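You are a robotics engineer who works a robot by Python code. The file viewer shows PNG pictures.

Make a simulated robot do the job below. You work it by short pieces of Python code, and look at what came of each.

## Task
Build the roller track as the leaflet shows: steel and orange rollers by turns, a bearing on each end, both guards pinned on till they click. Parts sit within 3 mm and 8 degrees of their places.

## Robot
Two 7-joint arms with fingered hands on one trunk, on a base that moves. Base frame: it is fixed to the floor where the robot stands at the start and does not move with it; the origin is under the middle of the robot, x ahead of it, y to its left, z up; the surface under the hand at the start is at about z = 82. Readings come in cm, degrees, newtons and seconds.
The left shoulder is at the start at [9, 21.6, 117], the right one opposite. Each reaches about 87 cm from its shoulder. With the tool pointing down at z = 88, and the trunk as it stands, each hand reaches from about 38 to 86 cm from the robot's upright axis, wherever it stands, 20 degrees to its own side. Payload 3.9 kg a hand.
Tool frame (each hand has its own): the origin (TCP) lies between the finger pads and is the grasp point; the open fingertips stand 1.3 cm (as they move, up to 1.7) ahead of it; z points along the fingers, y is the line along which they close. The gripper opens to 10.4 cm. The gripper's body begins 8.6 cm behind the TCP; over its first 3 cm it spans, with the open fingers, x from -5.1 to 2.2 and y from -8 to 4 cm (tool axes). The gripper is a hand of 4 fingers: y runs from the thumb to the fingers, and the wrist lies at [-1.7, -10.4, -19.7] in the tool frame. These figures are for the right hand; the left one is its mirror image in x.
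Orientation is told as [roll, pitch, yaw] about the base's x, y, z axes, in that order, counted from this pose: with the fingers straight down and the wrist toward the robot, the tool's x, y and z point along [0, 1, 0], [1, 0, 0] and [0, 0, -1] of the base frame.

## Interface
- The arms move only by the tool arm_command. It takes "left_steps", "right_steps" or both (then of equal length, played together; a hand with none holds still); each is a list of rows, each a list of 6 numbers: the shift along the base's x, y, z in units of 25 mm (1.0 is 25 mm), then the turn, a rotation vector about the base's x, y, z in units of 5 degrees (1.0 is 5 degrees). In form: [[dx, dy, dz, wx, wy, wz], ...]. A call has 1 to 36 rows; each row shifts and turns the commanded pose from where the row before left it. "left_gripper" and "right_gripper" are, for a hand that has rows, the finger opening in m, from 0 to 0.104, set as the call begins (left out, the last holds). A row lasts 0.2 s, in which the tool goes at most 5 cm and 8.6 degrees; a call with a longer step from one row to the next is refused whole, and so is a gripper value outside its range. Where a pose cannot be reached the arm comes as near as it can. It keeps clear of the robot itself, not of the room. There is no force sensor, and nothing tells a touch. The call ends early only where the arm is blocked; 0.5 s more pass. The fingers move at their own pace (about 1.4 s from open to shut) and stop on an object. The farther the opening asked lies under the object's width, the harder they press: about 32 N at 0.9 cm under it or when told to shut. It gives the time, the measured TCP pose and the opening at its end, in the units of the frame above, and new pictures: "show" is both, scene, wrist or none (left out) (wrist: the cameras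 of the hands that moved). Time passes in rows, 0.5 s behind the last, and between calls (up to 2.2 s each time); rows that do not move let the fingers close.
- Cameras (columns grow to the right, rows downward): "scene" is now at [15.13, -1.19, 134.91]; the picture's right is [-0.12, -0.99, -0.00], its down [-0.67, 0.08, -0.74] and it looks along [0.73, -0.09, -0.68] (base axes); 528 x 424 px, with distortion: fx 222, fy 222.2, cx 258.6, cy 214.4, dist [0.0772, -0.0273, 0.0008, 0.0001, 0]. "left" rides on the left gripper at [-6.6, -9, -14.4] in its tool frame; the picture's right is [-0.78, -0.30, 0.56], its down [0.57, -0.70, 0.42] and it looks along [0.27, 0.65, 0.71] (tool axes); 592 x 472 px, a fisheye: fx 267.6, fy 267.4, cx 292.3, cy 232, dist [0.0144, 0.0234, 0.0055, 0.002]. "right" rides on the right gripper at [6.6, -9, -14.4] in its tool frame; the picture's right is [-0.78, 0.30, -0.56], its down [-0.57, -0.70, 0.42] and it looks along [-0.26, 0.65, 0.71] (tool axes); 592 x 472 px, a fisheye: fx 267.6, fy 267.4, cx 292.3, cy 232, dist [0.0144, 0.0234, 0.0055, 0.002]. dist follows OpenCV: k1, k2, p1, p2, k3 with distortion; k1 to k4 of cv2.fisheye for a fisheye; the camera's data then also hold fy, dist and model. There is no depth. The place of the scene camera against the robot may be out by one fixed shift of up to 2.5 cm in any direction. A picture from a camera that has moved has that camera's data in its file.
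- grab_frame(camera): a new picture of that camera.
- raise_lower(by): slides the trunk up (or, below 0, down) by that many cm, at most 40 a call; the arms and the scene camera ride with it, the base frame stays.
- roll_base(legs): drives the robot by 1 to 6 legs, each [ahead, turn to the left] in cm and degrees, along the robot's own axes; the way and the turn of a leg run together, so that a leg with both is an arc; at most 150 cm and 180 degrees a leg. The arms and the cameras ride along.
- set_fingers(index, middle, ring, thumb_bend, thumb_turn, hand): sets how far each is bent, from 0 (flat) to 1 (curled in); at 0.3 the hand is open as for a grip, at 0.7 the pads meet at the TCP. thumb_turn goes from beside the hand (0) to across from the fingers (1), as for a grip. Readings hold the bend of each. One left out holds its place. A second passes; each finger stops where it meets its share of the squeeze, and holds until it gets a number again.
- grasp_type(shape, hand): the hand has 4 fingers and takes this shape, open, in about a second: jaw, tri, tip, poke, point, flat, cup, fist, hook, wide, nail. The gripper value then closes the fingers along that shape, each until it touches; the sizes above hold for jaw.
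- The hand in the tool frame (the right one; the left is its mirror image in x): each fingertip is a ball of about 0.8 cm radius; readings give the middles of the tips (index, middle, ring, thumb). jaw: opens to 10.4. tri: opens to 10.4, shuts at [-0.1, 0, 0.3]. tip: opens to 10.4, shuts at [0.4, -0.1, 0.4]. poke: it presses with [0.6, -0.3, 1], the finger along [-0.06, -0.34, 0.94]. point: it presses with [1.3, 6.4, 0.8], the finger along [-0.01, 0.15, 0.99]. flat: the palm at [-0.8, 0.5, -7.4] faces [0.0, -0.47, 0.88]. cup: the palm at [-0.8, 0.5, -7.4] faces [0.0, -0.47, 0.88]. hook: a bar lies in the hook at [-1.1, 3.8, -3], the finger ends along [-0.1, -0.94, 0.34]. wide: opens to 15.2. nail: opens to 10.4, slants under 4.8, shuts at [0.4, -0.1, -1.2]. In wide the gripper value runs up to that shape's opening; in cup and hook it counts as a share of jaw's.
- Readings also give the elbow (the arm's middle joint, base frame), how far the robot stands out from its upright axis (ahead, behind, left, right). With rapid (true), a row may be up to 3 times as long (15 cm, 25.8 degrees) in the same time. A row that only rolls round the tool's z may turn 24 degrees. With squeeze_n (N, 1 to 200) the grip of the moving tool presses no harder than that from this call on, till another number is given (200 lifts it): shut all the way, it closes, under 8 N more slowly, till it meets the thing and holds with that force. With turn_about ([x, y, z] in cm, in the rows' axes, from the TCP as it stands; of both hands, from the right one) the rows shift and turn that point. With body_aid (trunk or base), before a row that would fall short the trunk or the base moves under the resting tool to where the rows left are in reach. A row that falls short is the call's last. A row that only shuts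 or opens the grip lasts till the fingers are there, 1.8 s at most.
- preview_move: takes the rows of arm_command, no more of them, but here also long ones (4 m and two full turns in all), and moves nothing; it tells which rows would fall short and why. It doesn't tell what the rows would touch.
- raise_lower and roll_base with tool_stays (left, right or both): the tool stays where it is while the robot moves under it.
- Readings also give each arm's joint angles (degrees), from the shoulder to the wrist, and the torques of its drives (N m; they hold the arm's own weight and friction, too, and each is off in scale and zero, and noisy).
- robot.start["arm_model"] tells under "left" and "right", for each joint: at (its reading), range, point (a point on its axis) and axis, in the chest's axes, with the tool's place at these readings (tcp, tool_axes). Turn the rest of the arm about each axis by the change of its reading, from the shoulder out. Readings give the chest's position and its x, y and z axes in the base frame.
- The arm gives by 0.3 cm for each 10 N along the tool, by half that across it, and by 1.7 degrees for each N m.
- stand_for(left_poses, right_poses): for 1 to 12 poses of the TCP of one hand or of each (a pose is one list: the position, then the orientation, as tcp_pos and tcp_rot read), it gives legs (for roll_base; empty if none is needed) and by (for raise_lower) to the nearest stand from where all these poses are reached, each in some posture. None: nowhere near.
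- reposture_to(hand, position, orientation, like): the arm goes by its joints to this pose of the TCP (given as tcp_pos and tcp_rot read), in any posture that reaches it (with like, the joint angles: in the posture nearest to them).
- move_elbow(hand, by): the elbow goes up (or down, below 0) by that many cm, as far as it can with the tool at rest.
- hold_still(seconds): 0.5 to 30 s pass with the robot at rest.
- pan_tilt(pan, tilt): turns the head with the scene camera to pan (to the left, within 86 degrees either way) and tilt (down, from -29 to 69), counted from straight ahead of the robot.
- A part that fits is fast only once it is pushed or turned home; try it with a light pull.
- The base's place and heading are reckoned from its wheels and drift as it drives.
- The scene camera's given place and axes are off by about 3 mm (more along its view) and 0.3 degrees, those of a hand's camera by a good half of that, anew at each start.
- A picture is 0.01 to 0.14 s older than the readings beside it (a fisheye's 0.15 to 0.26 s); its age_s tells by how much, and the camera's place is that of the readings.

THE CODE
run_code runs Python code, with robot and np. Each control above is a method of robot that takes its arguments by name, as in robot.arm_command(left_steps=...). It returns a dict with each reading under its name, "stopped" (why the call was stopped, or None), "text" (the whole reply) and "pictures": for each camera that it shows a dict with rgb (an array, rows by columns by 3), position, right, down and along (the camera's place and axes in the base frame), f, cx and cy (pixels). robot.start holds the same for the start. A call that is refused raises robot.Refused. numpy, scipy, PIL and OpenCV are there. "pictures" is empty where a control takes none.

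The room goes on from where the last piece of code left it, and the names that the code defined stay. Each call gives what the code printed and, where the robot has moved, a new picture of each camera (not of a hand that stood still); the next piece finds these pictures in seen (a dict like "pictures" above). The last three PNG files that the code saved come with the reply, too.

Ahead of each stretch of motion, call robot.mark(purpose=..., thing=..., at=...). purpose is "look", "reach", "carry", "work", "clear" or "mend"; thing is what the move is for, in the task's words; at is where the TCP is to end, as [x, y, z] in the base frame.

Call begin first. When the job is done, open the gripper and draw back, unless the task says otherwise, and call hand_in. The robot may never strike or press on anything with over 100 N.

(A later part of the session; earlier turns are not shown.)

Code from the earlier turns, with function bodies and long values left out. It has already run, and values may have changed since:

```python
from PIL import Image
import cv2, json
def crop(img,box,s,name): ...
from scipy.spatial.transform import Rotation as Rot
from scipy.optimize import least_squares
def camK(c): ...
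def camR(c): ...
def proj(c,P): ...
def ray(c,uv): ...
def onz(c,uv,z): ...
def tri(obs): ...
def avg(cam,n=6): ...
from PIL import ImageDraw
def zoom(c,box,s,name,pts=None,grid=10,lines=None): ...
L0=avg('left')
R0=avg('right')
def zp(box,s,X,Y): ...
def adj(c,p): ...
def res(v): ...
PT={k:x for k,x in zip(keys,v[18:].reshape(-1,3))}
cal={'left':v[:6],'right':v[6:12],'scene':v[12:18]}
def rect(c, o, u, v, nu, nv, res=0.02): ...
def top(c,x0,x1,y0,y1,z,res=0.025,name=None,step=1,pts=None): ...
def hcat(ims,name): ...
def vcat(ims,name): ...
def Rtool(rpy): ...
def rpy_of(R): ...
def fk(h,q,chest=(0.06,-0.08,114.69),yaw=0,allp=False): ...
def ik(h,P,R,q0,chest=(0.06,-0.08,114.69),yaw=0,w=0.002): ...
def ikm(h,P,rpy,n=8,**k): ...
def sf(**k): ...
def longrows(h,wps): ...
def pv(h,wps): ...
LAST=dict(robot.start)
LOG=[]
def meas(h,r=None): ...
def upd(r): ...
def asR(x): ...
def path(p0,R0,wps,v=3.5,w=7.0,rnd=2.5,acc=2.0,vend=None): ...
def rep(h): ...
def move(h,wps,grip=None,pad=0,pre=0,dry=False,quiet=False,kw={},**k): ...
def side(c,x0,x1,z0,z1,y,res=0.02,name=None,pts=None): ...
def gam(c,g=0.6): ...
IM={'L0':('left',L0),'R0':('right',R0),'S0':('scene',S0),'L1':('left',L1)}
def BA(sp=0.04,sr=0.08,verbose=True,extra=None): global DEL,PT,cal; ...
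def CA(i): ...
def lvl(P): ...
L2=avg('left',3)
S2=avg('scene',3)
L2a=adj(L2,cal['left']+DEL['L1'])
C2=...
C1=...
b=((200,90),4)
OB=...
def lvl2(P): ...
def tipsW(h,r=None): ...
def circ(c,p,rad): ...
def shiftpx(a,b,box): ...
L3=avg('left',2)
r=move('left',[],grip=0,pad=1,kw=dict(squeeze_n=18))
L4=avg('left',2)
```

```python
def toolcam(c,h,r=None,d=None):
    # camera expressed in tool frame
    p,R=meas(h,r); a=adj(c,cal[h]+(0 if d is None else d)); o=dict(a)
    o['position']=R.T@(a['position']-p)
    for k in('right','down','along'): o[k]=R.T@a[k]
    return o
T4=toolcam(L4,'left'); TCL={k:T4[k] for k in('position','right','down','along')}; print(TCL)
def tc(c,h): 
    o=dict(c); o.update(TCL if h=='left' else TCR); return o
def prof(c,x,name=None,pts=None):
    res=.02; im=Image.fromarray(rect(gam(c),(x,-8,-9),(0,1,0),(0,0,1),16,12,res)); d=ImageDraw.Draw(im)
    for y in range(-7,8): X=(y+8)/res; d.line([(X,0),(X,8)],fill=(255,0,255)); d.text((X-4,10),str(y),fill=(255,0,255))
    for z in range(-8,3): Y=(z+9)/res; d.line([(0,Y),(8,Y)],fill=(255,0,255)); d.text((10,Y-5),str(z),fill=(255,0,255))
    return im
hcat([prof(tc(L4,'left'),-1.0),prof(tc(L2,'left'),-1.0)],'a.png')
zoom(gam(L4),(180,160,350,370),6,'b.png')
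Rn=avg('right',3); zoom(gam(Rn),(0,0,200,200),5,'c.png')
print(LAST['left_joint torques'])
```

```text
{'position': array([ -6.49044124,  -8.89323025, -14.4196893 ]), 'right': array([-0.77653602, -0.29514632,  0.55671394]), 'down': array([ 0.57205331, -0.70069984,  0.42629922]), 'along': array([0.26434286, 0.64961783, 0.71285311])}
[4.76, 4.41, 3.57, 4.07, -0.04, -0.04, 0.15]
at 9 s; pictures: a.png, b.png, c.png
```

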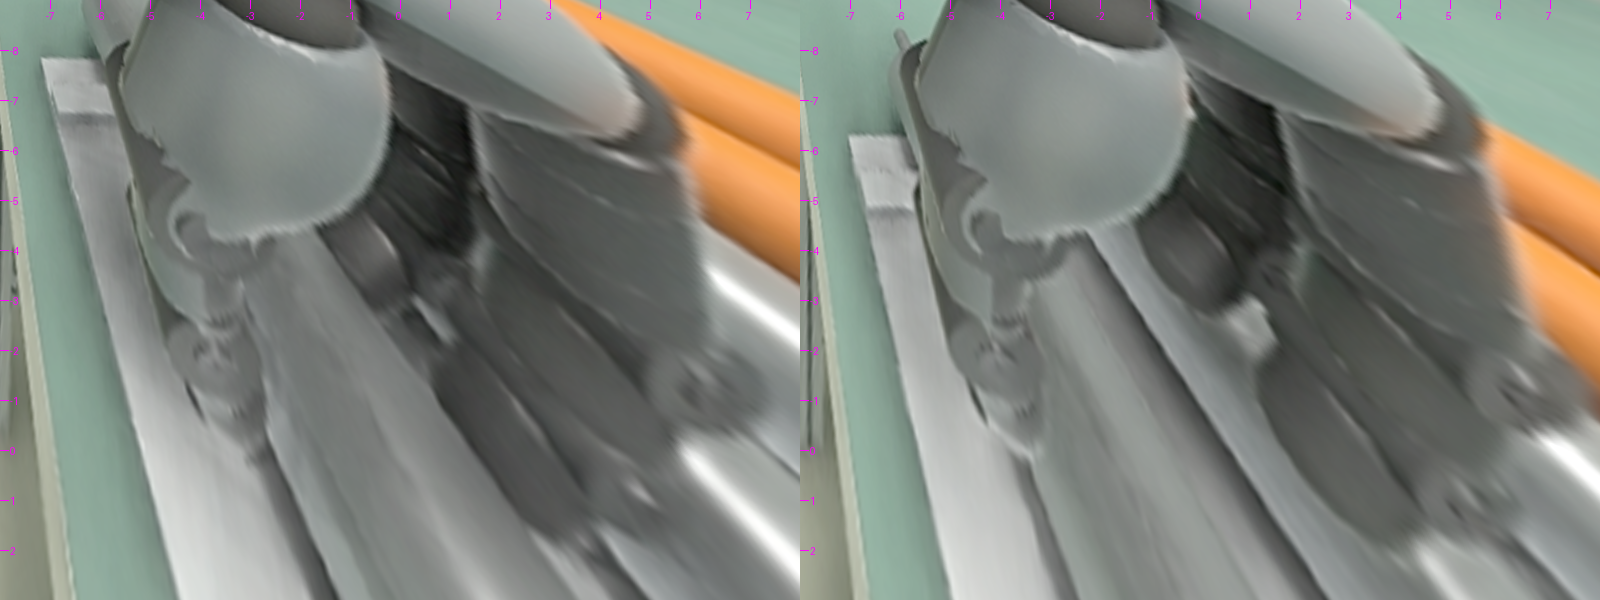

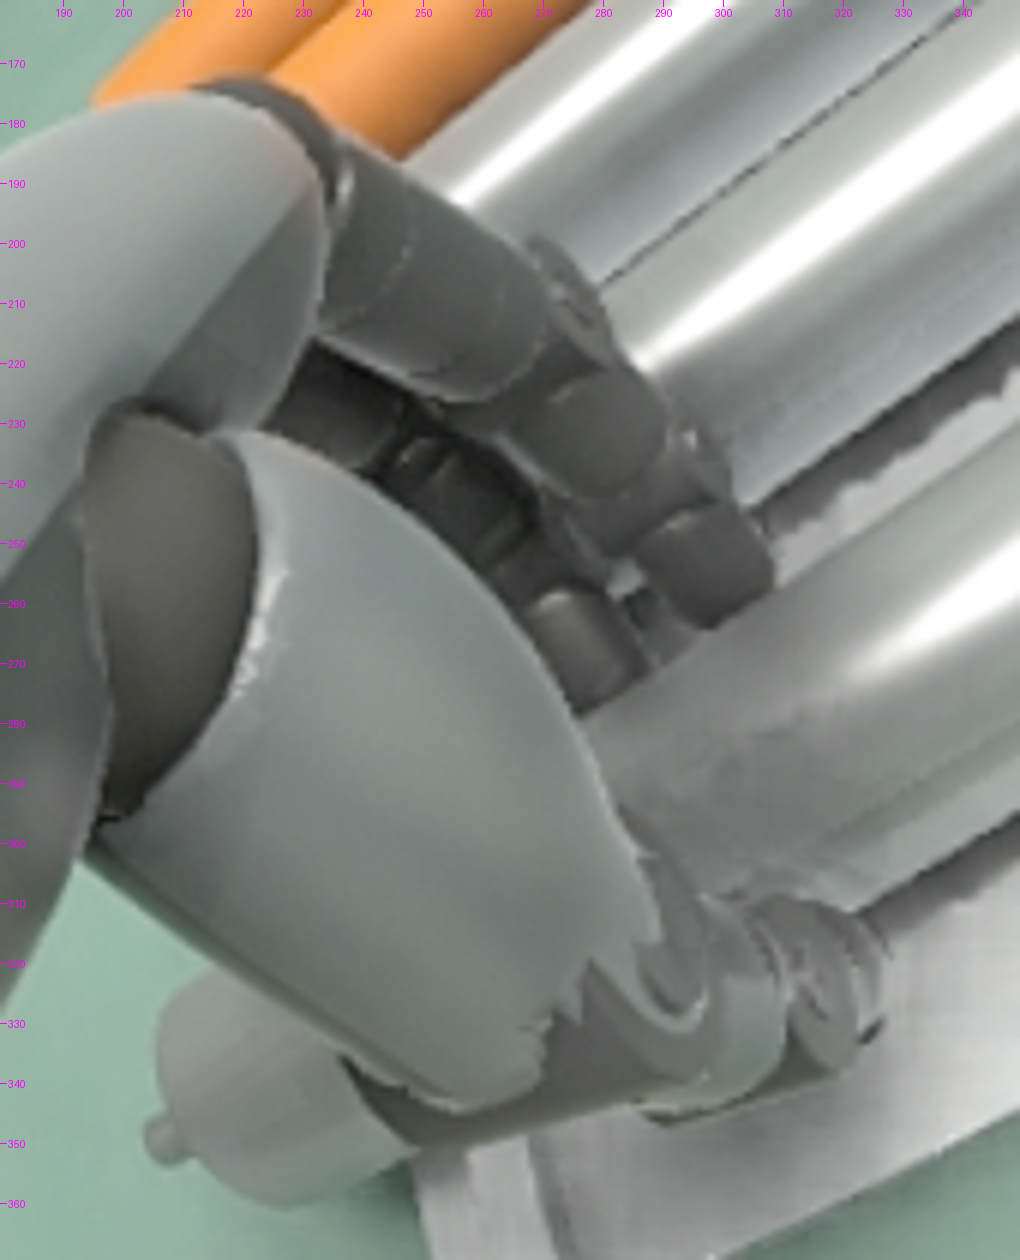

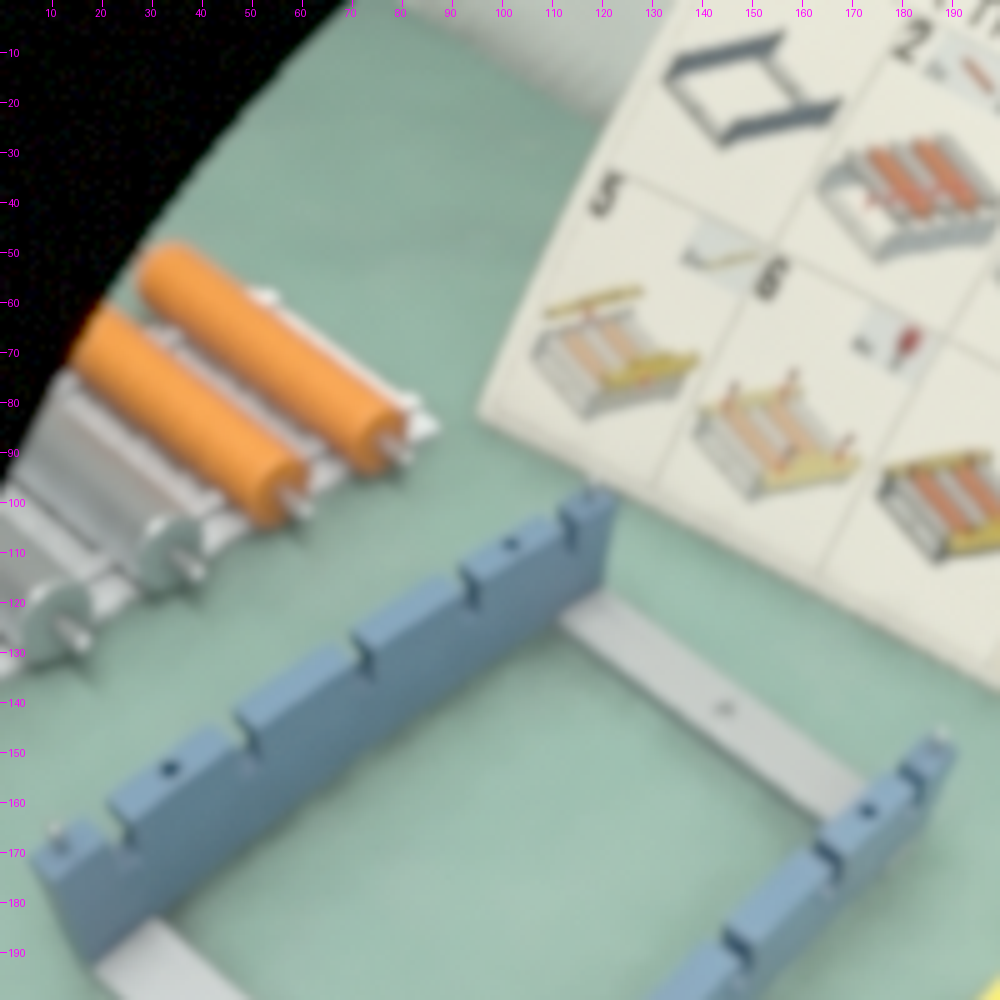

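```python
for r in LOG: print(r['time'],r['left_tcp_pos'],r['left_tcp_rot'],r['left_joint angles'],r['left_joint torques'],r['chest position'],r['left_elbow'])
def ring(c,ctr,ax,rad,n=40):
    ax=np.array(ax,float);ax/=np.linalg.norm(ax);a=np.cross(ax,[0.3,0.1,1.]);a/=np.linalg.norm(a);b_=np.cross(ax,a);t=np.linspace(0,2*np.pi,n)[:,None]
    return proj(c,np.array(ctr)+rad*(np.cos(t)*a+np.sin(t)*b_))
def cyl(c,A,B,rad):
    A=np.array(A,float);B=np.array(B,float);ax=(B-A)/np.linalg.norm(B-A); d=c['position']-A; d-=ax*(d@ax); D=np.linalg.norm(d); d/=D; s=np.cross(ax,d)
    t=np.linspace(0,1,15)[:,None]; L=[ring(c,A,ax,rad),ring(c,B,ax,rad)]
    for sg in(1,-1): L.append(proj(c,A+(B-A)*t+rad*(rad/D*d+sg*np.sqrt(1-(rad/D)**2)*s)))
    return L
def rollerlines(c,ctr,ax=(0,1,0),RR=1.75,HL=9.1,AL=11.22):
    ctr=np.array(ctr,float);ax=np.array(ax,float)
    return cyl(c,ctr-HL*ax,ctr+HL*ax,RR)+cyl(c,ctr-AL*ax,ctr-HL*ax,.3)+cyl(c,ctr+AL*ax,ctr+HL*ax,.3)
for c,n in((L3,'a.png'),(L4,'b.png')):
    a=adj(c,cal['left']); L=[]
    for j in range(3): L+=rollerlines(a,(53.13+5.82*j,25.0,83.98))
    zoom(gam(c,.8),(190,100,470,390),4,n,lines=L,pts=proj(a,[PT['rackc']]))
zoom(seen['scene'],(0,180,210,424),4.5,'c.png')
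```

```text
6.9 [52.96, 24.99, 89.02] [-0.1, -0.1, -0.1] [9.5, 47.6, -16.5, 128.5, 28.6, -83.5, 40.5] [8.98, 4.94, 7.33, 7.99, -1.35, 0.63, 0.13] [0.06, -0.08, 114.65] [14.26, 42.82, 95.35]
8.6 [53.24, 25.03, 85.49] [0.2, -2.4, -0.2] [6.1, 46.1, -19.7, 125.5, 22.4, -76.4, 40.5] [1.76, 3.53, 1.75, 2.31, 0.74, -0.36, 0.16] [-0.26, -0.18, 114.7] [12.72, 42.76, 94.2]
9.5 [53.32, 25.08, 85.06] [0.2, -1.3, 0.0] [6.4, 46.0, -19.9, 125.0, 22.9, -76.8, 40.4] [4.76, 4.41, 3.57, 4.07, -0.04, -0.04, 0.15] [-0.08, -0.13, 114.64] [12.96, 42.38, 94.28]
at 9 s; pictures: a.png, b.png, c.png
```

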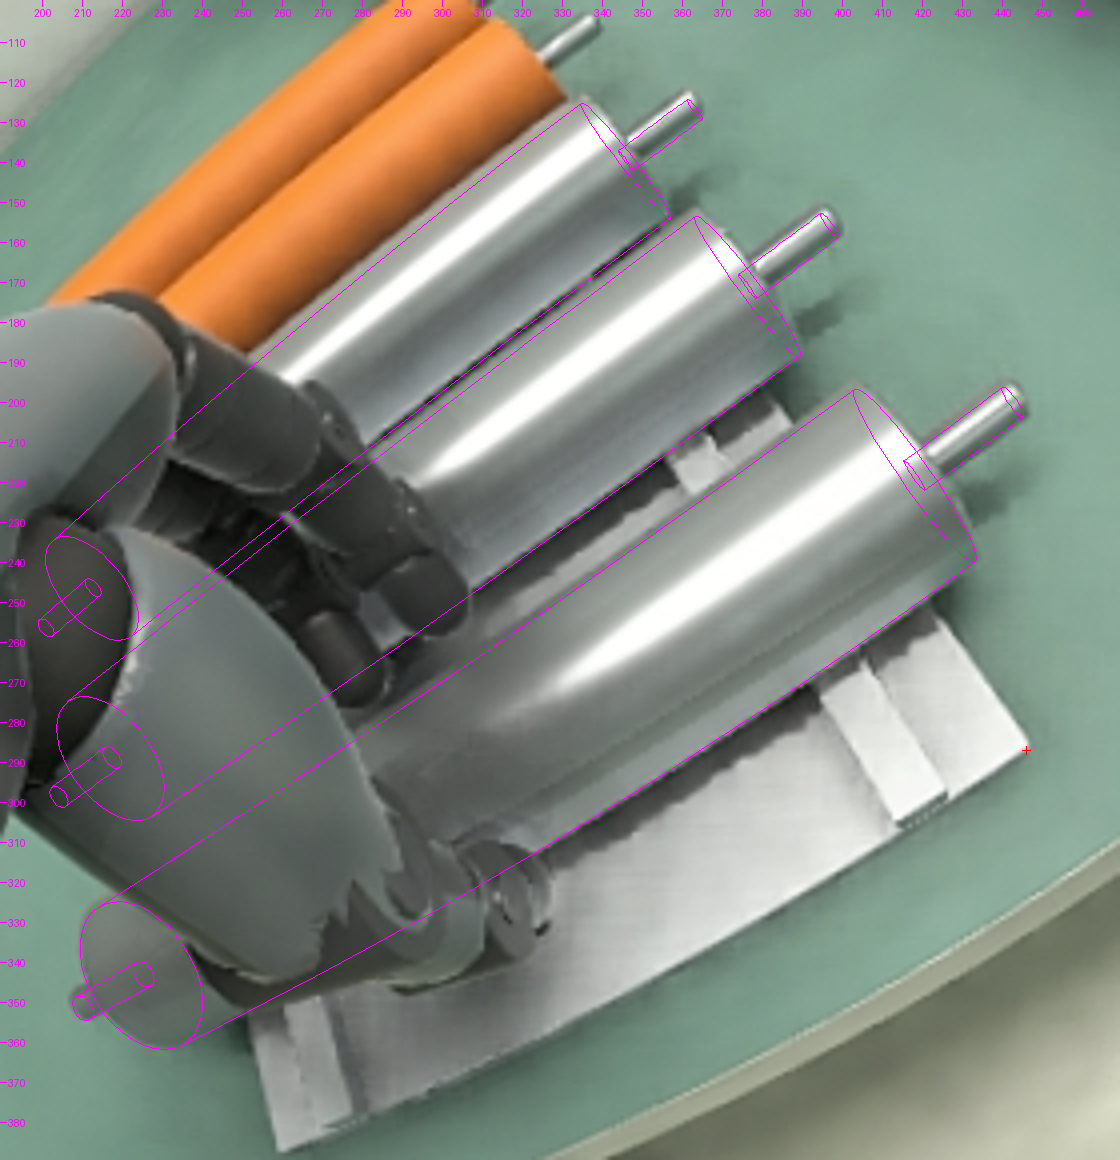

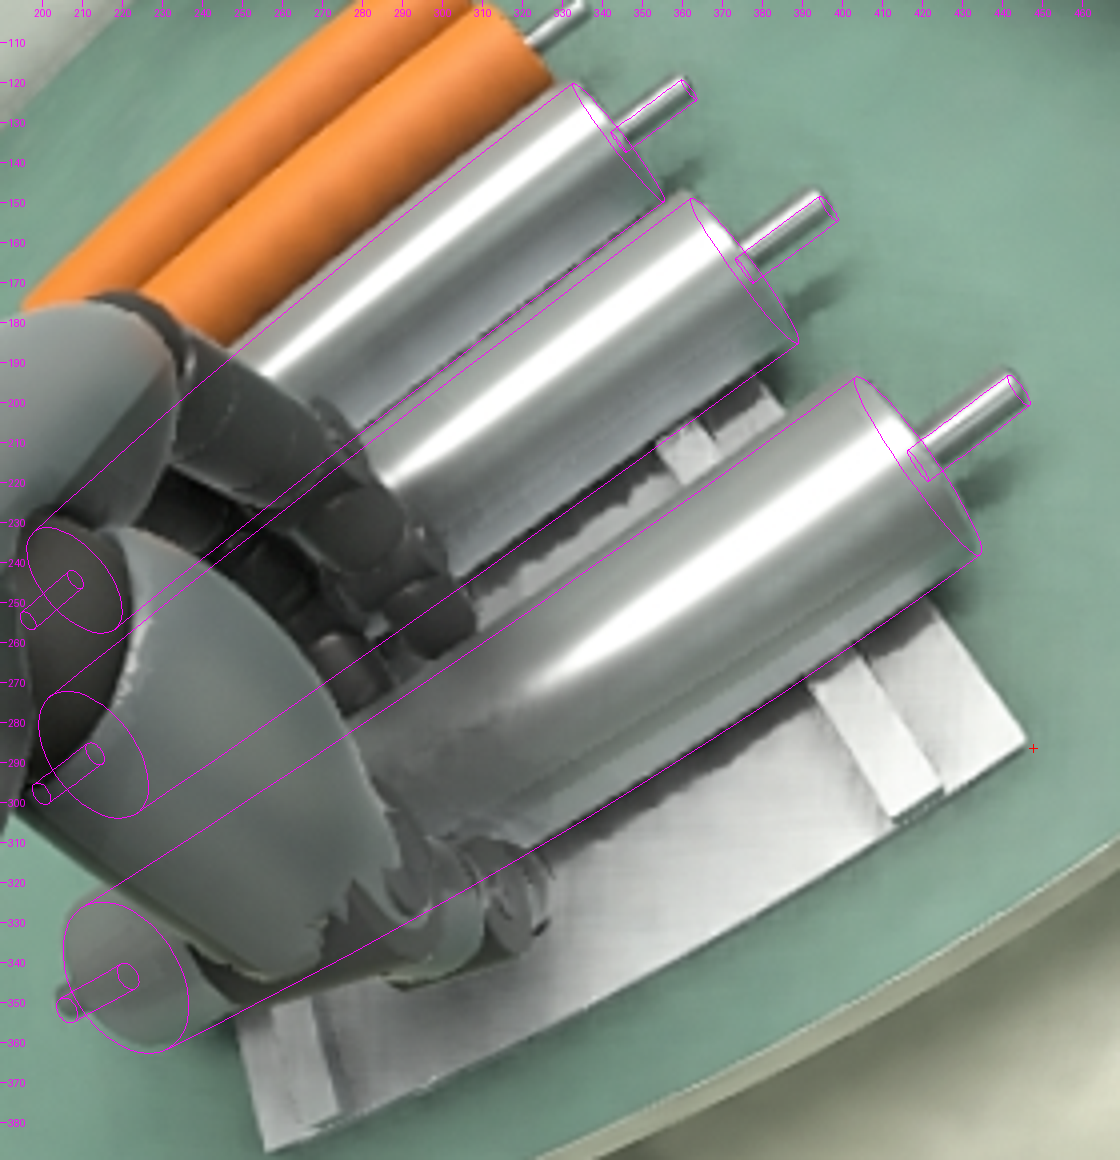

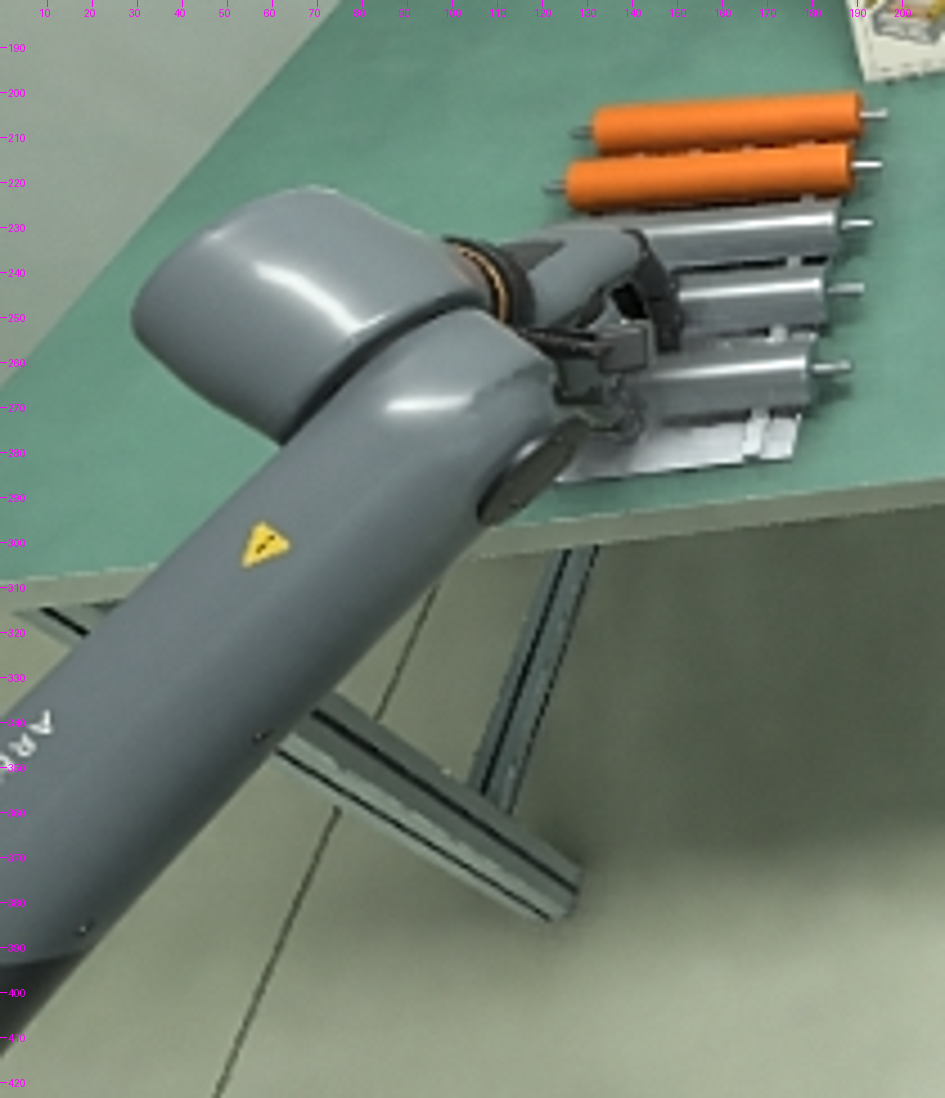

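```python
def jac(h,q,chest=(0.06,-0.08,114.69),yaw=0):
    p,R=fk(h,q,chest,yaw); J=np.zeros((6,7))
    for i in range(7):
        q2=np.array(q,float);q2[i]+=.01; p2,R2=fk(h,q2,chest,yaw)
        J[:3,i]=(p2-p)/100/np.radians(.01); J[3:,i]=Rot.from_matrix(R2@R.T).as_rotvec()/np.radians(.01)
    return J
def wrench(h,r,r0):
    J=jac(h,r[h+'_joint angles'],yaw=r['robot x, y, heading'][2]); dt=np.array(r[h+'_joint torques'])-np.array(r0[h+'_joint torques'])
    W=np.array([1,1,1,1,5,5,5.]); w=np.linalg.lstsq(J.T*W[:,None],-dt*W,rcond=None)[0]
    return np.round(w[:3],1),np.round(w[3:],2),np.round(J.T@w+dt,2)
for r in LOG[1:3]: print(wrench('left',r,LOG[0]))
print(np.round(fk('left',LOG[1]['left_joint angles'],chest=LOG[1]['chest position'])[0],2),LOG[1]['chest axes'])
T=tc(L4,'left')
for nm,uv,x in(('PIP',(274,208),-1.8),('DIP',(294,233),-1.75),('thIP',(316,324),-0.9),('thMP',(290,318),-1.1)):
    rr=ray(T,uv)[0];t=(x-T['position'][0])/rr[0];print(nm,np.round(T['position']+t*rr,2))
```

```text
(array([-3. ,  0.4, 18.6]), array([0.36, 0.07, 0.07]), array([-0.03, -0.14,  0.06, -0.01, -0.  , -0.  , -0.  ]))
(array([-4.1,  0.9, 11.9]), array([ 0.03, -0.38, -0.04]), array([ 0.05,  0.29, -0.14,  0.02,  0.  ,  0.01,  0.01]))
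[53.19 24.91 85.27] [[1.0, 0.0005, 0.0031], [-0.0005, 1.0, 0.001], [-0.0031, -0.001, 1.0]]
PIP [-1.8   4.03 -3.21]
DIP [-1.75  2.8  -1.41]
thIP [-0.9  -3.68 -1.53]
thMP [-1.1 -4.  -4.5]
at 9 s; pictures: none, as the robot has not moved
```

```python
def tcp_from_cam(c,h='left'):
    a=adj(c,cal[h]); T=TCL if h=='left' else TCR
    Rt=np.array([T['right'],T['down'],T['along']]); R=camR(a).T@Rt
    return np.round(a['position']-R@T['position'],2),np.round(rpy_of(R),2)
c=avg('left',1); print(tcp_from_cam(c),tcp_from_cam(L4),tcp_from_cam(L3),c['age_s'])
r=robot.grab_frame(camera='left'); print(r.keys(), r['text'])
zoom(gam(c,.5),(240,200,345,345),8,'a.png')
zoom(gam(L3,.5),(240,200,345,345),8,'b.png')
```

```text
(array([53.32, 25.08, 85.06]), array([ 0.2, -1.3, -0. ])) (array([53.32, 25.08, 85.06]), array([ 0.2, -1.3, -0. ])) (array([53.11, 25.01, 85.58]), array([ 0.31, -2.31, -0.05])) 0.238
dict_keys(['stopped', 'text', 'taken', 'pictures']) taken
at 9 s; pictures: a.png, b.png
```

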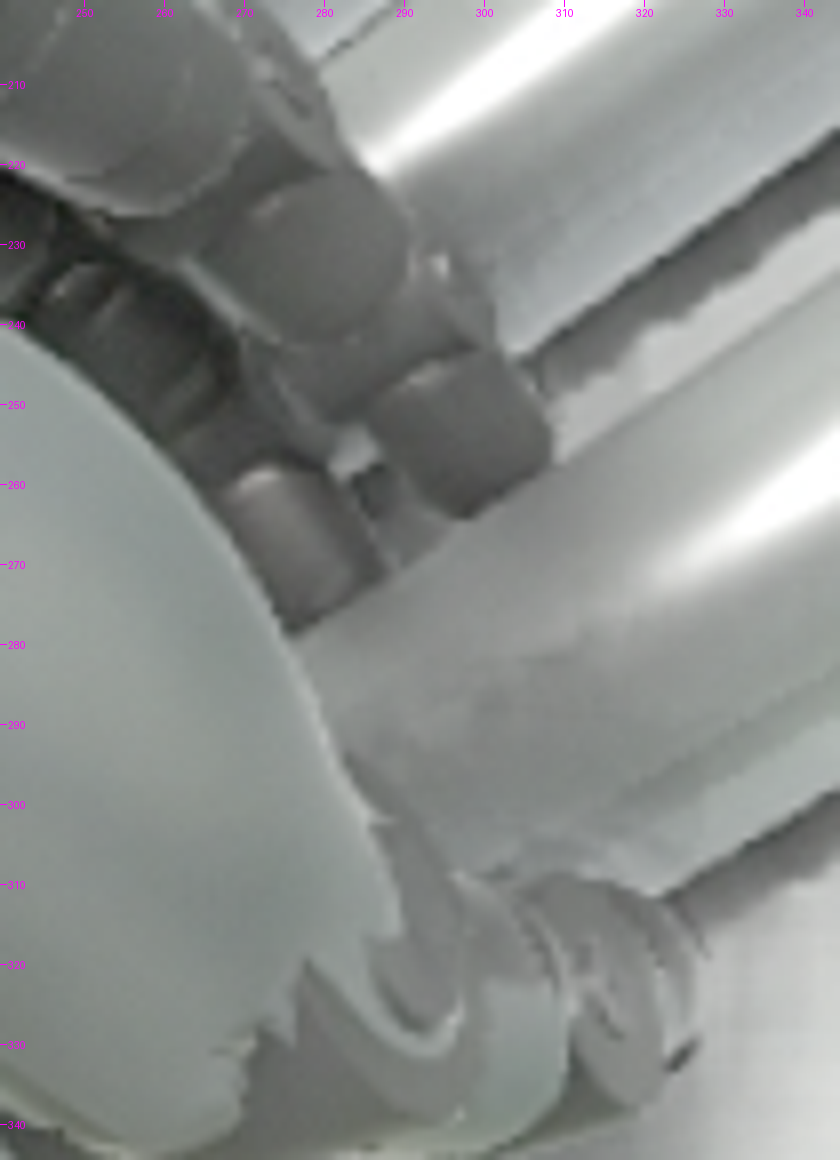

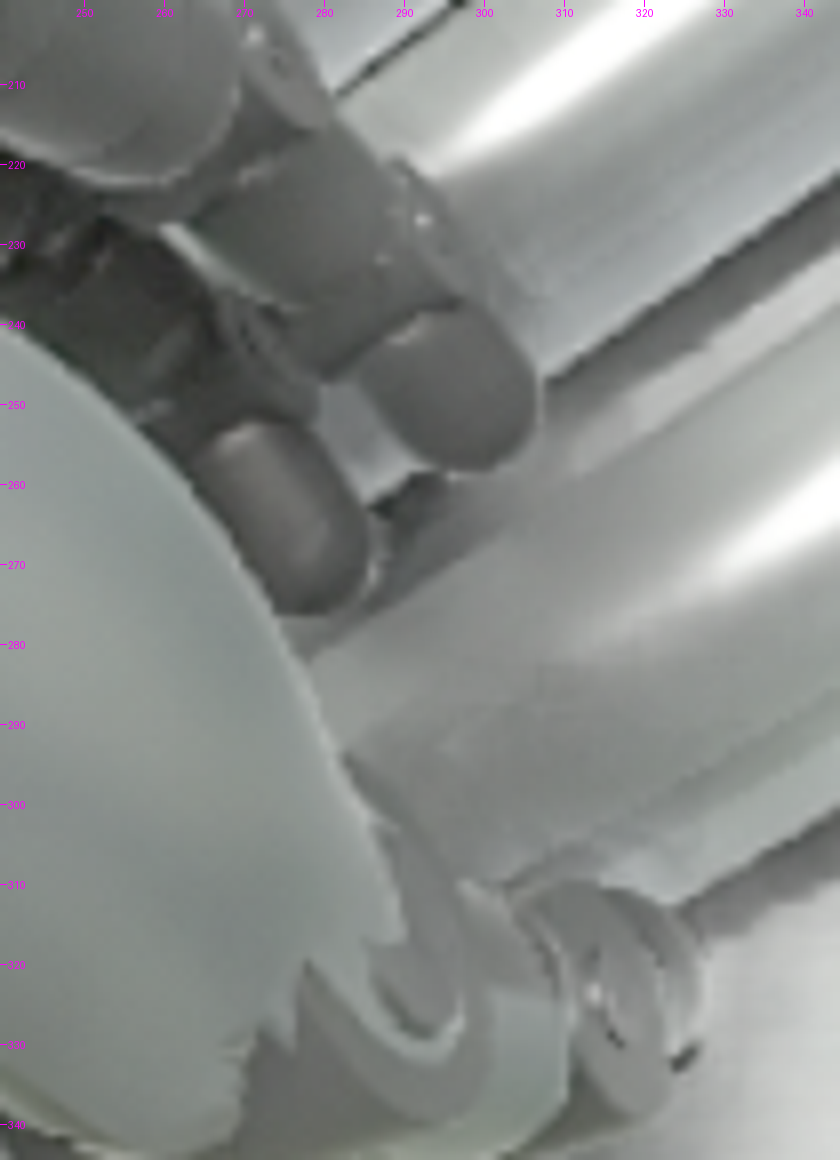

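```python
robot.mark(purpose='carry',thing='steel roller',at=[75.6,-7.2,87.6])
r=move('left',[((53.33,25.08,89.5),(0,0,0))],v=1.5)
print(r['left_fingertips'],wrench('left',r,LOG[0]))
L5=avg('left',3)
T=tc(L5,'left')
zoom(gam(L5,.8),(190,140,470,390),4,'a.png',lines=rollerlines(T,(0,-0.22,1.08),(1,0,0)))
```

```text
left t 11.1 tcp [53.36 25.05 89.42] [0.1, 0.0, 0.0] err [ 0.03 -0.03 -0.08] [0.1 0.  0. ] w 2.69 stopped None
[[-0.89, 1.99, 0.38], [1.14, 2.01, 0.27], [3.01, -0.6, -6.34], [0.03, -2.56, 0.24]] (array([-5. ,  1.8, -3.7]), array([-0.48, -0.94, -0.25]), array([-0.  , -0.02,  0.01, -0.  , -0.  , -0.  , -0.  ]))
at 11 s; pictures: scene, left, a.png
```

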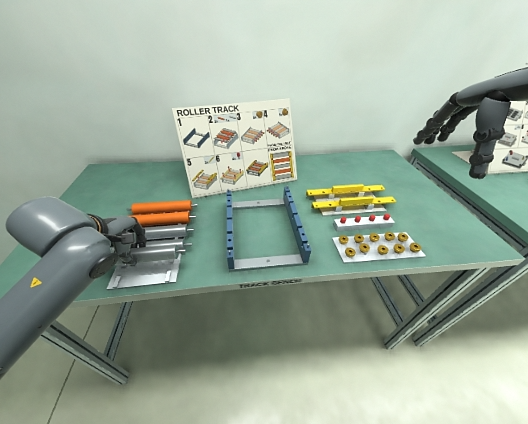

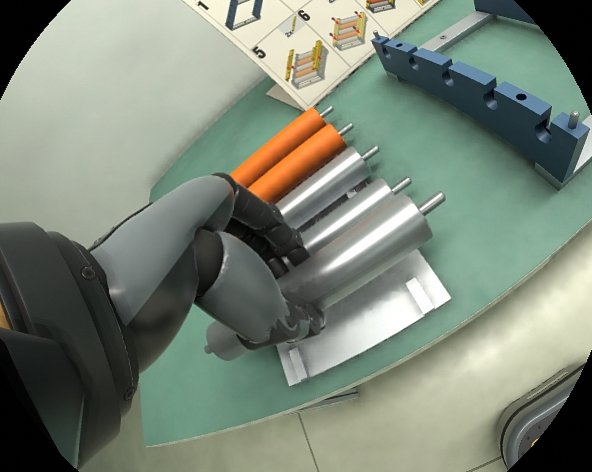

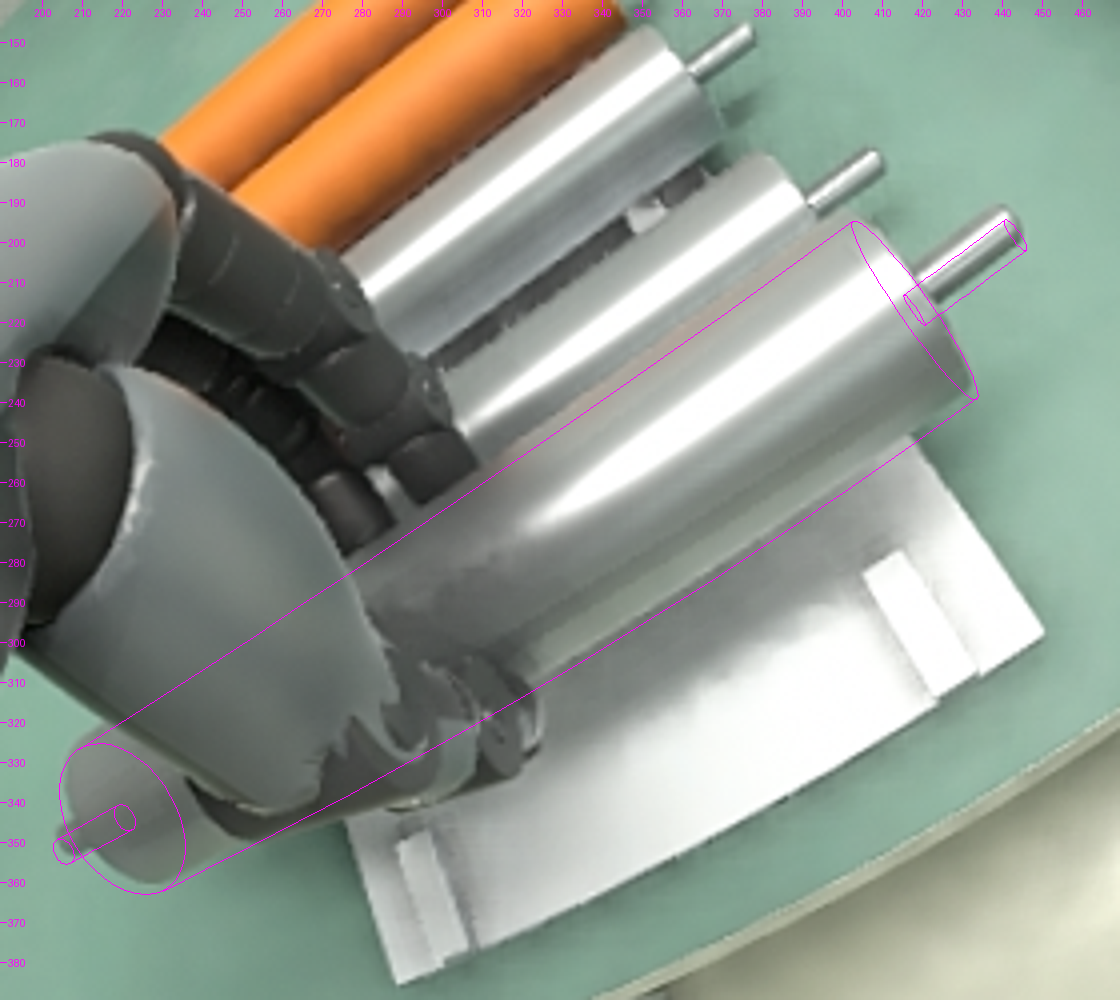

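```python
from scipy.ndimage import map_coordinates, gaussian_filter
def samp(img,uv):
    sh=uv.shape[:-1]; u=uv.reshape(-1,2)
    return np.stack([map_coordinates(img[...,k],[u[:,1],u[:,0]],order=1,mode='nearest') for k in range(3)],-1).reshape(*sh,3)
def prep(c):
    if 'fimg' not in c: c['fimg']=gaussian_filter(c['rgb'].astype(np.float32),(.5,.5,0))
    return c['fimg']
def findedges(img,uv,nrm,w,thr=6):
    ts=np.arange(-w-1,w+1.01,.25); pr=samp(img,uv[:,None,:]+ts[None,:,None]*nrm[:,None,:])
    g=np.linalg.norm(pr[:,4:]-pr[:,:-4],axis=2); tt=ts[2:-2]
    gw=g*np.exp(-.5*(tt/(w*1.0))**2)[None]
    k=gw.argmax(1); ar=np.arange(len(k))
    for _ in range(4):
        kl=np.clip(k-1,0,len(tt)-1);kr=np.clip(k+1,0,len(tt)-1)
        k=np.where(g[ar,kl]>g[ar,k],kl,np.where(g[ar,kr]>g[ar,k],kr,k))
    ok=(k>1)&(k<len(tt)-2)&(g[ar,k]>thr); k=np.clip(k,2,len(tt)-3)
    a,b,c=g[ar,k-2],g[ar,k],g[ar,k+2]; t=tt[k]+.5*np.clip(.5*(a-c)/(a-2*b+c-1e-9),-1,1)
    e=uv+t[:,None]*nrm
    H,W=img.shape[:2]; ok&=(e[:,0]>3)&(e[:,0]<W-4)&(e[:,1]>3)&(e[:,1]<H-4)
    return e,ok,samp(img,e-1.6*nrm),samp(img,e+1.6*nrm)
def normals(c,P,T):
    uv=proj(c,P); t=proj(c,P+.01*T)-uv; t/=np.linalg.norm(t,axis=1)[:,None]+1e-12
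    return uv,np.stack([-t[:,1],t[:,0]],1)
FM=dict(cx=64.33,cy=-7.22,z=88.05,yaw=0.,S=20.1,W=1.48,p=5.635,sw=.94,HL=14.08,hr=.4,kd=1.45,kr=.72)
def seg(A,B,n):
    t=(np.arange(n)+.5)/n*.8+.1; A=np.array(A,float);B=np.array(B,float)
    return A+(B-A)*t[:,None],np.tile((B-A)/np.linalg.norm(B-A),(n,1))
def frame_edges(m,campos,keyholes=True):
    P=[];T=[]
    for s in(1,-1):
        y0=s*m['S']/2; yo=y0+s*m['W']/2; yi=y0-s*m['W']/2
        xs=[-m['HL']]+[v for j in range(-2,3) for v in(j*m['p']-m['sw']/2,j*m['p']+m['sw']/2)]+[m['HL']]
        for j in range(6):
            a,b=xs[2*j],xs[2*j+1]; n=3 if j in(0,5) else 6
            for A,B,k in(((a,yo,0),(b,yo,0),n),((a,yi,0),(b,yi,0),n),((a,yo,0),(a,yi,0),3),((b,yo,0),(b,yi,0),3)):
                p,t=seg(A,B,k);P.append(p);T.append(t)
        an=np.linspace(0,2*np.pi,9)[:-1]
        for x in(-1.5,1.5):
            P.append(np.c_[x*m['p']+m['hr']*np.cos(an),y0+m['hr']*np.sin(an),0*an]);T.append(np.c_[-np.sin(an),np.cos(an),0*an])
        if keyholes and s*(campos[1]+7.2)>14:
            an=np.radians(np.linspace(-170,-10,6))
            for j in range(-2,3):
                P.append(np.c_[j*m['p']+m['kr']*np.cos(an),yo+0*an,-m['kd']+m['kr']*np.sin(an)]);T.append(np.c_[-np.sin(an),0*an,np.cos(an)])
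    R=Rot.from_euler('z',m['yaw'],degrees=True).as_matrix()
    return np.vstack(P)@R.T+[m['cx'],m['cy'],m['z']],np.vstack(T)@R.T
def isblue(k): return (k[:,2]>1.22*k[:,0]+3)&(k[:,2]>1.03*k[:,1])&(k[:,2]>55)
def isfree(k):
    # blue, dark blue, or table green
    return (k[:,2]>1.12*k[:,0]+1)|((k[:,1]>1.15*k[:,0])&(k[:,1]>60))|(k.max(1)<22)
def frame_match(c,m,w,kh=True):
    P,T=frame_edges(m,c['position'],kh); uv,n=normals(c,P,T); e,ok,ca,cb=findedges(prep(c),uv,n,w)
    ok&=((isblue(ca)&isfree(cb))|(isblue(cb)&isfree(ca)))&(((P-c['position'])@c['along'])>3)
    if c['model']=='fisheye': ok&=np.hypot(e[:,0]-c['cx'],e[:,1]-c['cy'])<315
    return e,n,ok
def fit_frame_model(ids,free,sp=.07,sr=.25):
    global FM,cal
    for w in(2.5,1.5,1.2):
        M={i:frame_match(CA(i),FM,w) for i in ids}
        def res(v):
            m=dict(FM); m.update(zip(free,v[:len(free)])); r=[]; o=len(free); cl={'left':v[o:o+6],'right':v[o+6:o+12],'scene':v[o+12:o+18]}
            for j,i in enumerate(ids):
                d=v[o+18+6*j:][:6]; c=adj(IM[i][1],cl[IM[i][0]]+d); e,n,ok=M[i]
                P,T=frame_edges(m,IM[i][1]['position']); r.append((((proj(c,P[ok])-e[ok])*n[ok]).sum(1))/.5)
                r+=[d[:3]/sp,d[3:]/sr]
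            for k in cl: r+=[(cl[k][:3]-cal0[k][:3])/.08,(cl[k][3:]-cal0[k][3:])/.12]
            return np.concatenate(r)
        s=least_squares(res,np.r_[[FM[k] for k in free],cal['left'],cal['right'],cal['scene'],np.concatenate([DEL[i] for i in ids])],loss='soft_l1',f_scale=1,max_nfev=15)
        v=s.x;o=len(free);FM.update(zip(free,map(float,v[:o]))); cal={'left':v[o:o+6],'right':v[o+6:o+12],'scene':v[o+12:o+18]}
        for j,i in enumerate(ids): DEL[i]=v[o+18+6*j:][:6]
    print({k:round(x,3) for k,x in FM.items()}); print({k:np.round(x,2) for k,x in cal.items()})
    for i in ids:
        e,n,ok=frame_match(CA(i),FM,1.2);P,T=frame_edges(FM,IM[i][1]['position']);r=((proj(CA(i),P[ok])-e[ok])*n[ok]).sum(1)
        print(i,ok.sum(),np.round(np.median(np.abs(r)),2),np.round(DEL[i],2))
cal0=dict(cal)
for n,c in(('L5',L5),('L3',L3),('L4',L4)): IM[n]=('left',c);DEL[n]=np.zeros(6)
for i in IM: prep(IM[i][1])
fit_frame_model(['L0','L1','L2','L3','L4','L5','R0','S0'],list(FM))
P,T=frame_edges(FM,L5['position']); e,n,ok=frame_match(CA('L5'),FM,1.2)
zoom(gam(L5),(365,0,592,190),5,'a.png',pts=proj(CA('L5'),P[ok]))
```

```text
{'cx': 64.336, 'cy': -7.231, 'z': 88.075, 'yaw': -0.1, 'S': 19.966, 'W': 1.505, 'p': 5.632, 'sw': 0.911, 'HL': 14.067, 'hr': 0.398, 'kd': 1.584, 'kr': 0.809}
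{'left': array([-0.11,  0.1 , -0.02, -0.08,  0.11, -0.08]), 'right': array([ 0.13,  0.08,  0.12, -0.01, -0.04,  0.01]), 'scene': array([-0.97,  0.5 ,  1.44,  0.1 , -0.04,  0.24])}
L0 209 0.12 [ 0.03  0.01  0.05 -0.04  0.03  0.04]
L1 167 0.11 [ 0.06 -0.07  0.01 -0.57  0.21 -0.41]
L2 127 0.1 [-0.04 -0.   -0.02 -0.01 -0.01  0.17]
L3 112 0.13 [-0.01 -0.09  0.11  0.25 -0.09 -0.01]
L4 111 0.12 [ 0.02  0.05 -0.08 -0.02 -0.03 -0.04]
L5 126 0.13 [-0.03  0.12 -0.03  0.08  0.15 -0.04]
R0 222 0.18 [ 0.02  0.    0.01 -0.06 -0.04  0.04]
S0 209 0.18 [-0.03 -0.01 -0.03  0.06 -0.05  0.05]
at 11 s; pictures: a.png
```

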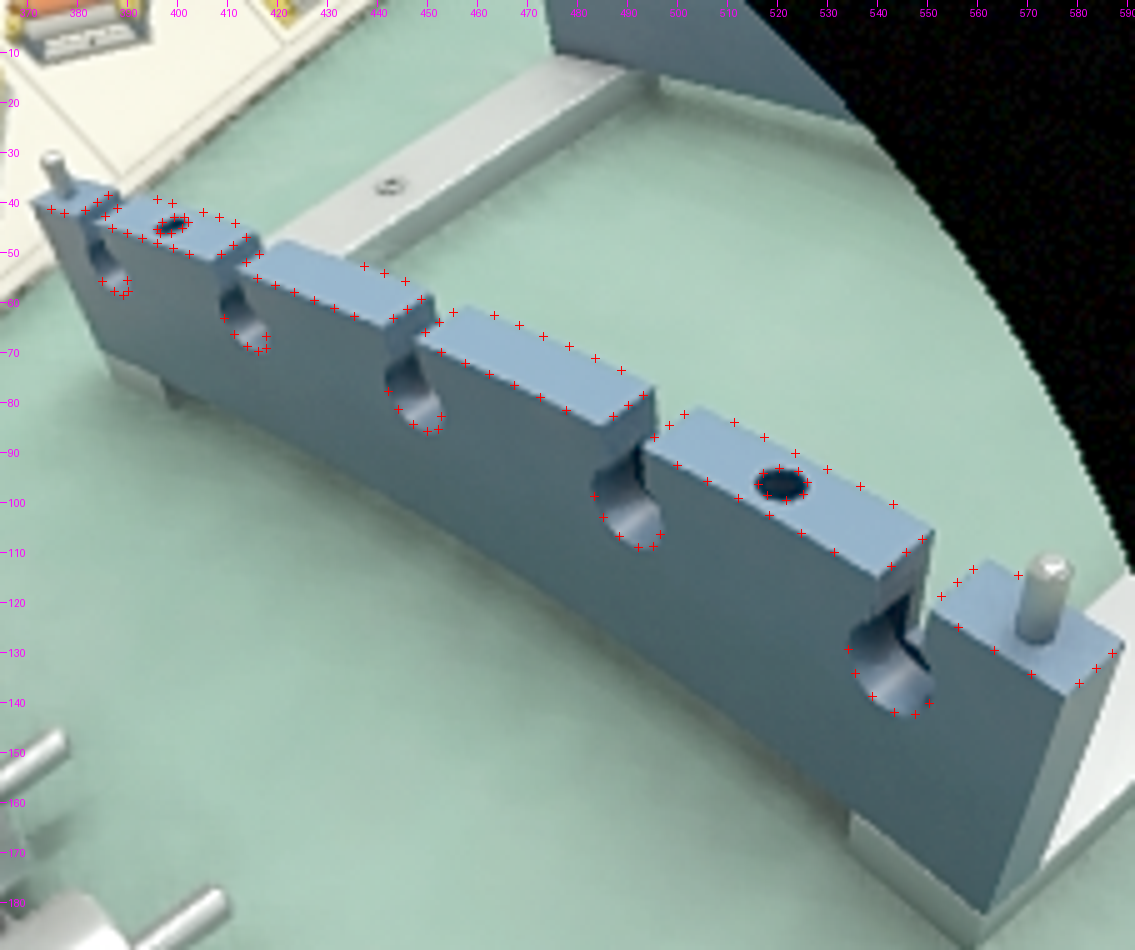

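```python
def basis(ax):
    ax=np.array(ax,float);ax=ax/np.linalg.norm(ax);return ax
def cyl_sil(A,B,rad,cp,n,lo=.05,hi=.95):
    ax=basis(B-A); d=cp-A; d=d-ax*(d@ax); D=np.linalg.norm(d); d=d/D; s=np.cross(ax,d); t=np.linspace(lo,hi,n)[:,None]
    P=np.vstack([A+(B-A)*t+rad*(rad/D*d+sg*np.sqrt(1-(rad/D)**2)*s) for sg in(1,-1)])
    return P,np.tile(ax,(2*n,1))
def cap_edge(C,out,rad,cp,n,near=None,span=65):
    # outline of a cylinder's end: near arc if the end faces away, else far arc
    d=cp-C; facing=d@out>0; d=d-out*(d@out); d/=np.linalg.norm(d); s=np.cross(out,d)
    if near is None: near=not facing
    if not near: d=-d
    a=np.radians(np.linspace(-span,span,n))[:,None]
    return C+rad*(np.cos(a)*d+np.sin(a)*s),-np.sin(a)*d+np.cos(a)*s
RM=dict(RR=1.75,HL=9.1,AL=11.22,AR=.33)
def roller_edges(ctr,ax,m,cp):
    ax=basis(ax);L=[cyl_sil(ctr-m['HL']*ax,ctr+m['HL']*ax,m['RR'],cp,24,.02,.98)]
    for s in(1,-1):
        L.append(cyl_sil(ctr+s*m['HL']*ax,ctr+s*m['AL']*ax,m['AR'],cp,4,.45 if s<0 else .75,.9))
        L.append(cap_edge(ctr+s*m['HL']*ax,s*ax,m['RR'],cp,10,near=True))
        L.append(cap_edge(ctr+s*m['AL']*ax,s*ax,m['AR'],cp,3,span=35,near=True))
    return np.vstack([l[0] for l in L]),np.vstack([l[1] for l in L])
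HANDL=np.array([(0,215),(130,200),(200,168),(235,168),(280,195),(315,240),(316,262),(285,288),(332,300),(336,340),(300,355),(245,356),(228,342),(185,310),(140,400),(80,472),(0,472)],np.float32)
def inpoly(poly,uv): return np.array([cv2.pointPolygonTest(poly,(float(u),float(v)),False)>=0 for u,v in uv])
def fit_edges(views,fun,x0,sig,ws=(4,2,1.5),sd=.4,thr=6,check=None):
    x=np.array(x0,float);x0=x.copy();sig=np.array(sig,float)
    for w in ws:
        M=[]
        for c,mask in views:
            P,T=fun(x,c['position']);uv,n=normals(c,P,T);e,ok,ca,cb=findedges(prep(c),uv,n,w,thr)
            if mask is not None: ok&=~inpoly(mask,uv)
            if check is not None: ok&=check(ca,cb)
            M.append((e,n,ok))
        def res(x):
            r=[(x-x0)/sig]
            for (c,_),(e,n,ok) in zip(views,M):
                P,T=fun(x,c['position']); r.append(((proj(c,P[ok])-e[ok])*n[ok]).sum(1)/sd)
            return np.concatenate(r)
        s=least_squares(res,x,loss='cauchy',f_scale=1.5,max_nfev=30);x=s.x
    cov=np.linalg.inv(s.jac.T@s.jac); r=s.fun[len(x):]*sd
    return x,np.sqrt(np.diag(cov)),(len(r),round(float(np.median(np.abs(r))),2)),M
for i in IM: IM[i][1].pop('fimg',None); prep(IM[i][1])
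f=lambda x,cp: roller_edges(x[:3],(x[3],1,x[4]),dict(RR=x[5],HL=x[6],AL=x[7],AR=x[8]),cp)
x,sg,q,M=fit_edges([(CA(i),HANDL) for i in('L1','L2','L3')]+[(CA('L0'),np.array([(0,0),(330,0),(300,300),(345,350),(345,385),(0,380)],np.float32)),(CA('S0'),None)],f,[53.13,25,83.98,0,0,1.75,9.1,11.22,.33],[.3,.3,.3,.01,.003,.1,.2,.2,.1])
print(np.round(x,3),np.round(sg,3),q)
RM.update(RR=x[5],HL=x[6],AL=x[7],AR=x[8])
def fit_inhand(c,x0=(0,-.2,1.0,0,0),name='a.png',h='left',sig=(.5,.5,.5,.05,.05)):
    T=tc(c,h); f=lambda x,cp: roller_edges(x[:3],(1,x[3],x[4]),RM,cp)
    x,sg,q,M=fit_edges([(T,HANDL)],f,x0,sig,ws=(6,3,1.5))
    print('inhand',np.round(x[:3],2),'slopes deg',np.round(np.degrees(x[3:]),2),np.round(sg,3),q)
    if name:
        ax=basis((1,x[3],x[4]));e,n,ok=M[0]
        zoom(gam(c,.8),(190,160,470,385),4,name,pts=e[ok],lines=cyl(T,x[:3]-RM['HL']*ax,x[:3]+RM['HL']*ax,RM['RR'])+cyl(T,x[:3]-RM['AL']*ax,x[:3]+RM['AL']*ax,RM['AR'])[:2])
    return x
def retool():
    global TCL,TCR
    T=toolcam(L4,'left',LOG[2]); TCL={k:T[k] for k in('position','right','down','along')}
    T=toolcam(R0,'right',robot.start); TCR={k:T[k] for k in('position','right','down','along')}
retool(); print(TCL,TCR)
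print(toolcam(L0,'left',robot.start)['position'],toolcam(L2,'left',LOG[0])['position'],toolcam(L5,'left',LOG[3])['position'])
xh=fit_inhand(L5)
```

```text
[ 5.3185e+01  2.4903e+01  8.4030e+01  2.0000e-03 -0.0000e+00  1.8050e+00
  9.0090e+00  1.1159e+01  3.9500e-01] [0.01  0.014 0.02  0.001 0.002 0.004 0.016 0.019 0.008] (344, 0.21)
{'position': array([ -6.50711258,  -8.89450162, -14.38983563]), 'right': array([-0.77602922, -0.29492193,  0.55753864]), 'down': array([ 0.57247276, -0.70045036,  0.42614619]), 'along': array([0.26492251, 0.64998868, 0.71229986])} {'position': array([  6.51018601,  -8.92494299, -14.33356524]), 'right': array([-0.77614806,  0.29592112, -0.55685306]), 'down': array([-0.57245516, -0.70110212,  0.42521747]), 'along': array([-0.26450395,  0.6487869 ,  0.71359882])}
[ -6.56725905  -8.97730675 -14.45255264] [ -6.50791049  -8.97063926 -14.40638738] [ -6.50193074  -8.89714638 -14.4738517 ]
inhand [-0.11 -0.    1.08] slopes deg [0.17 0.7 ] [0.012 0.019 0.032 0.003 0.004] (63, 0.16)
at 11 s; pictures: a.png
```

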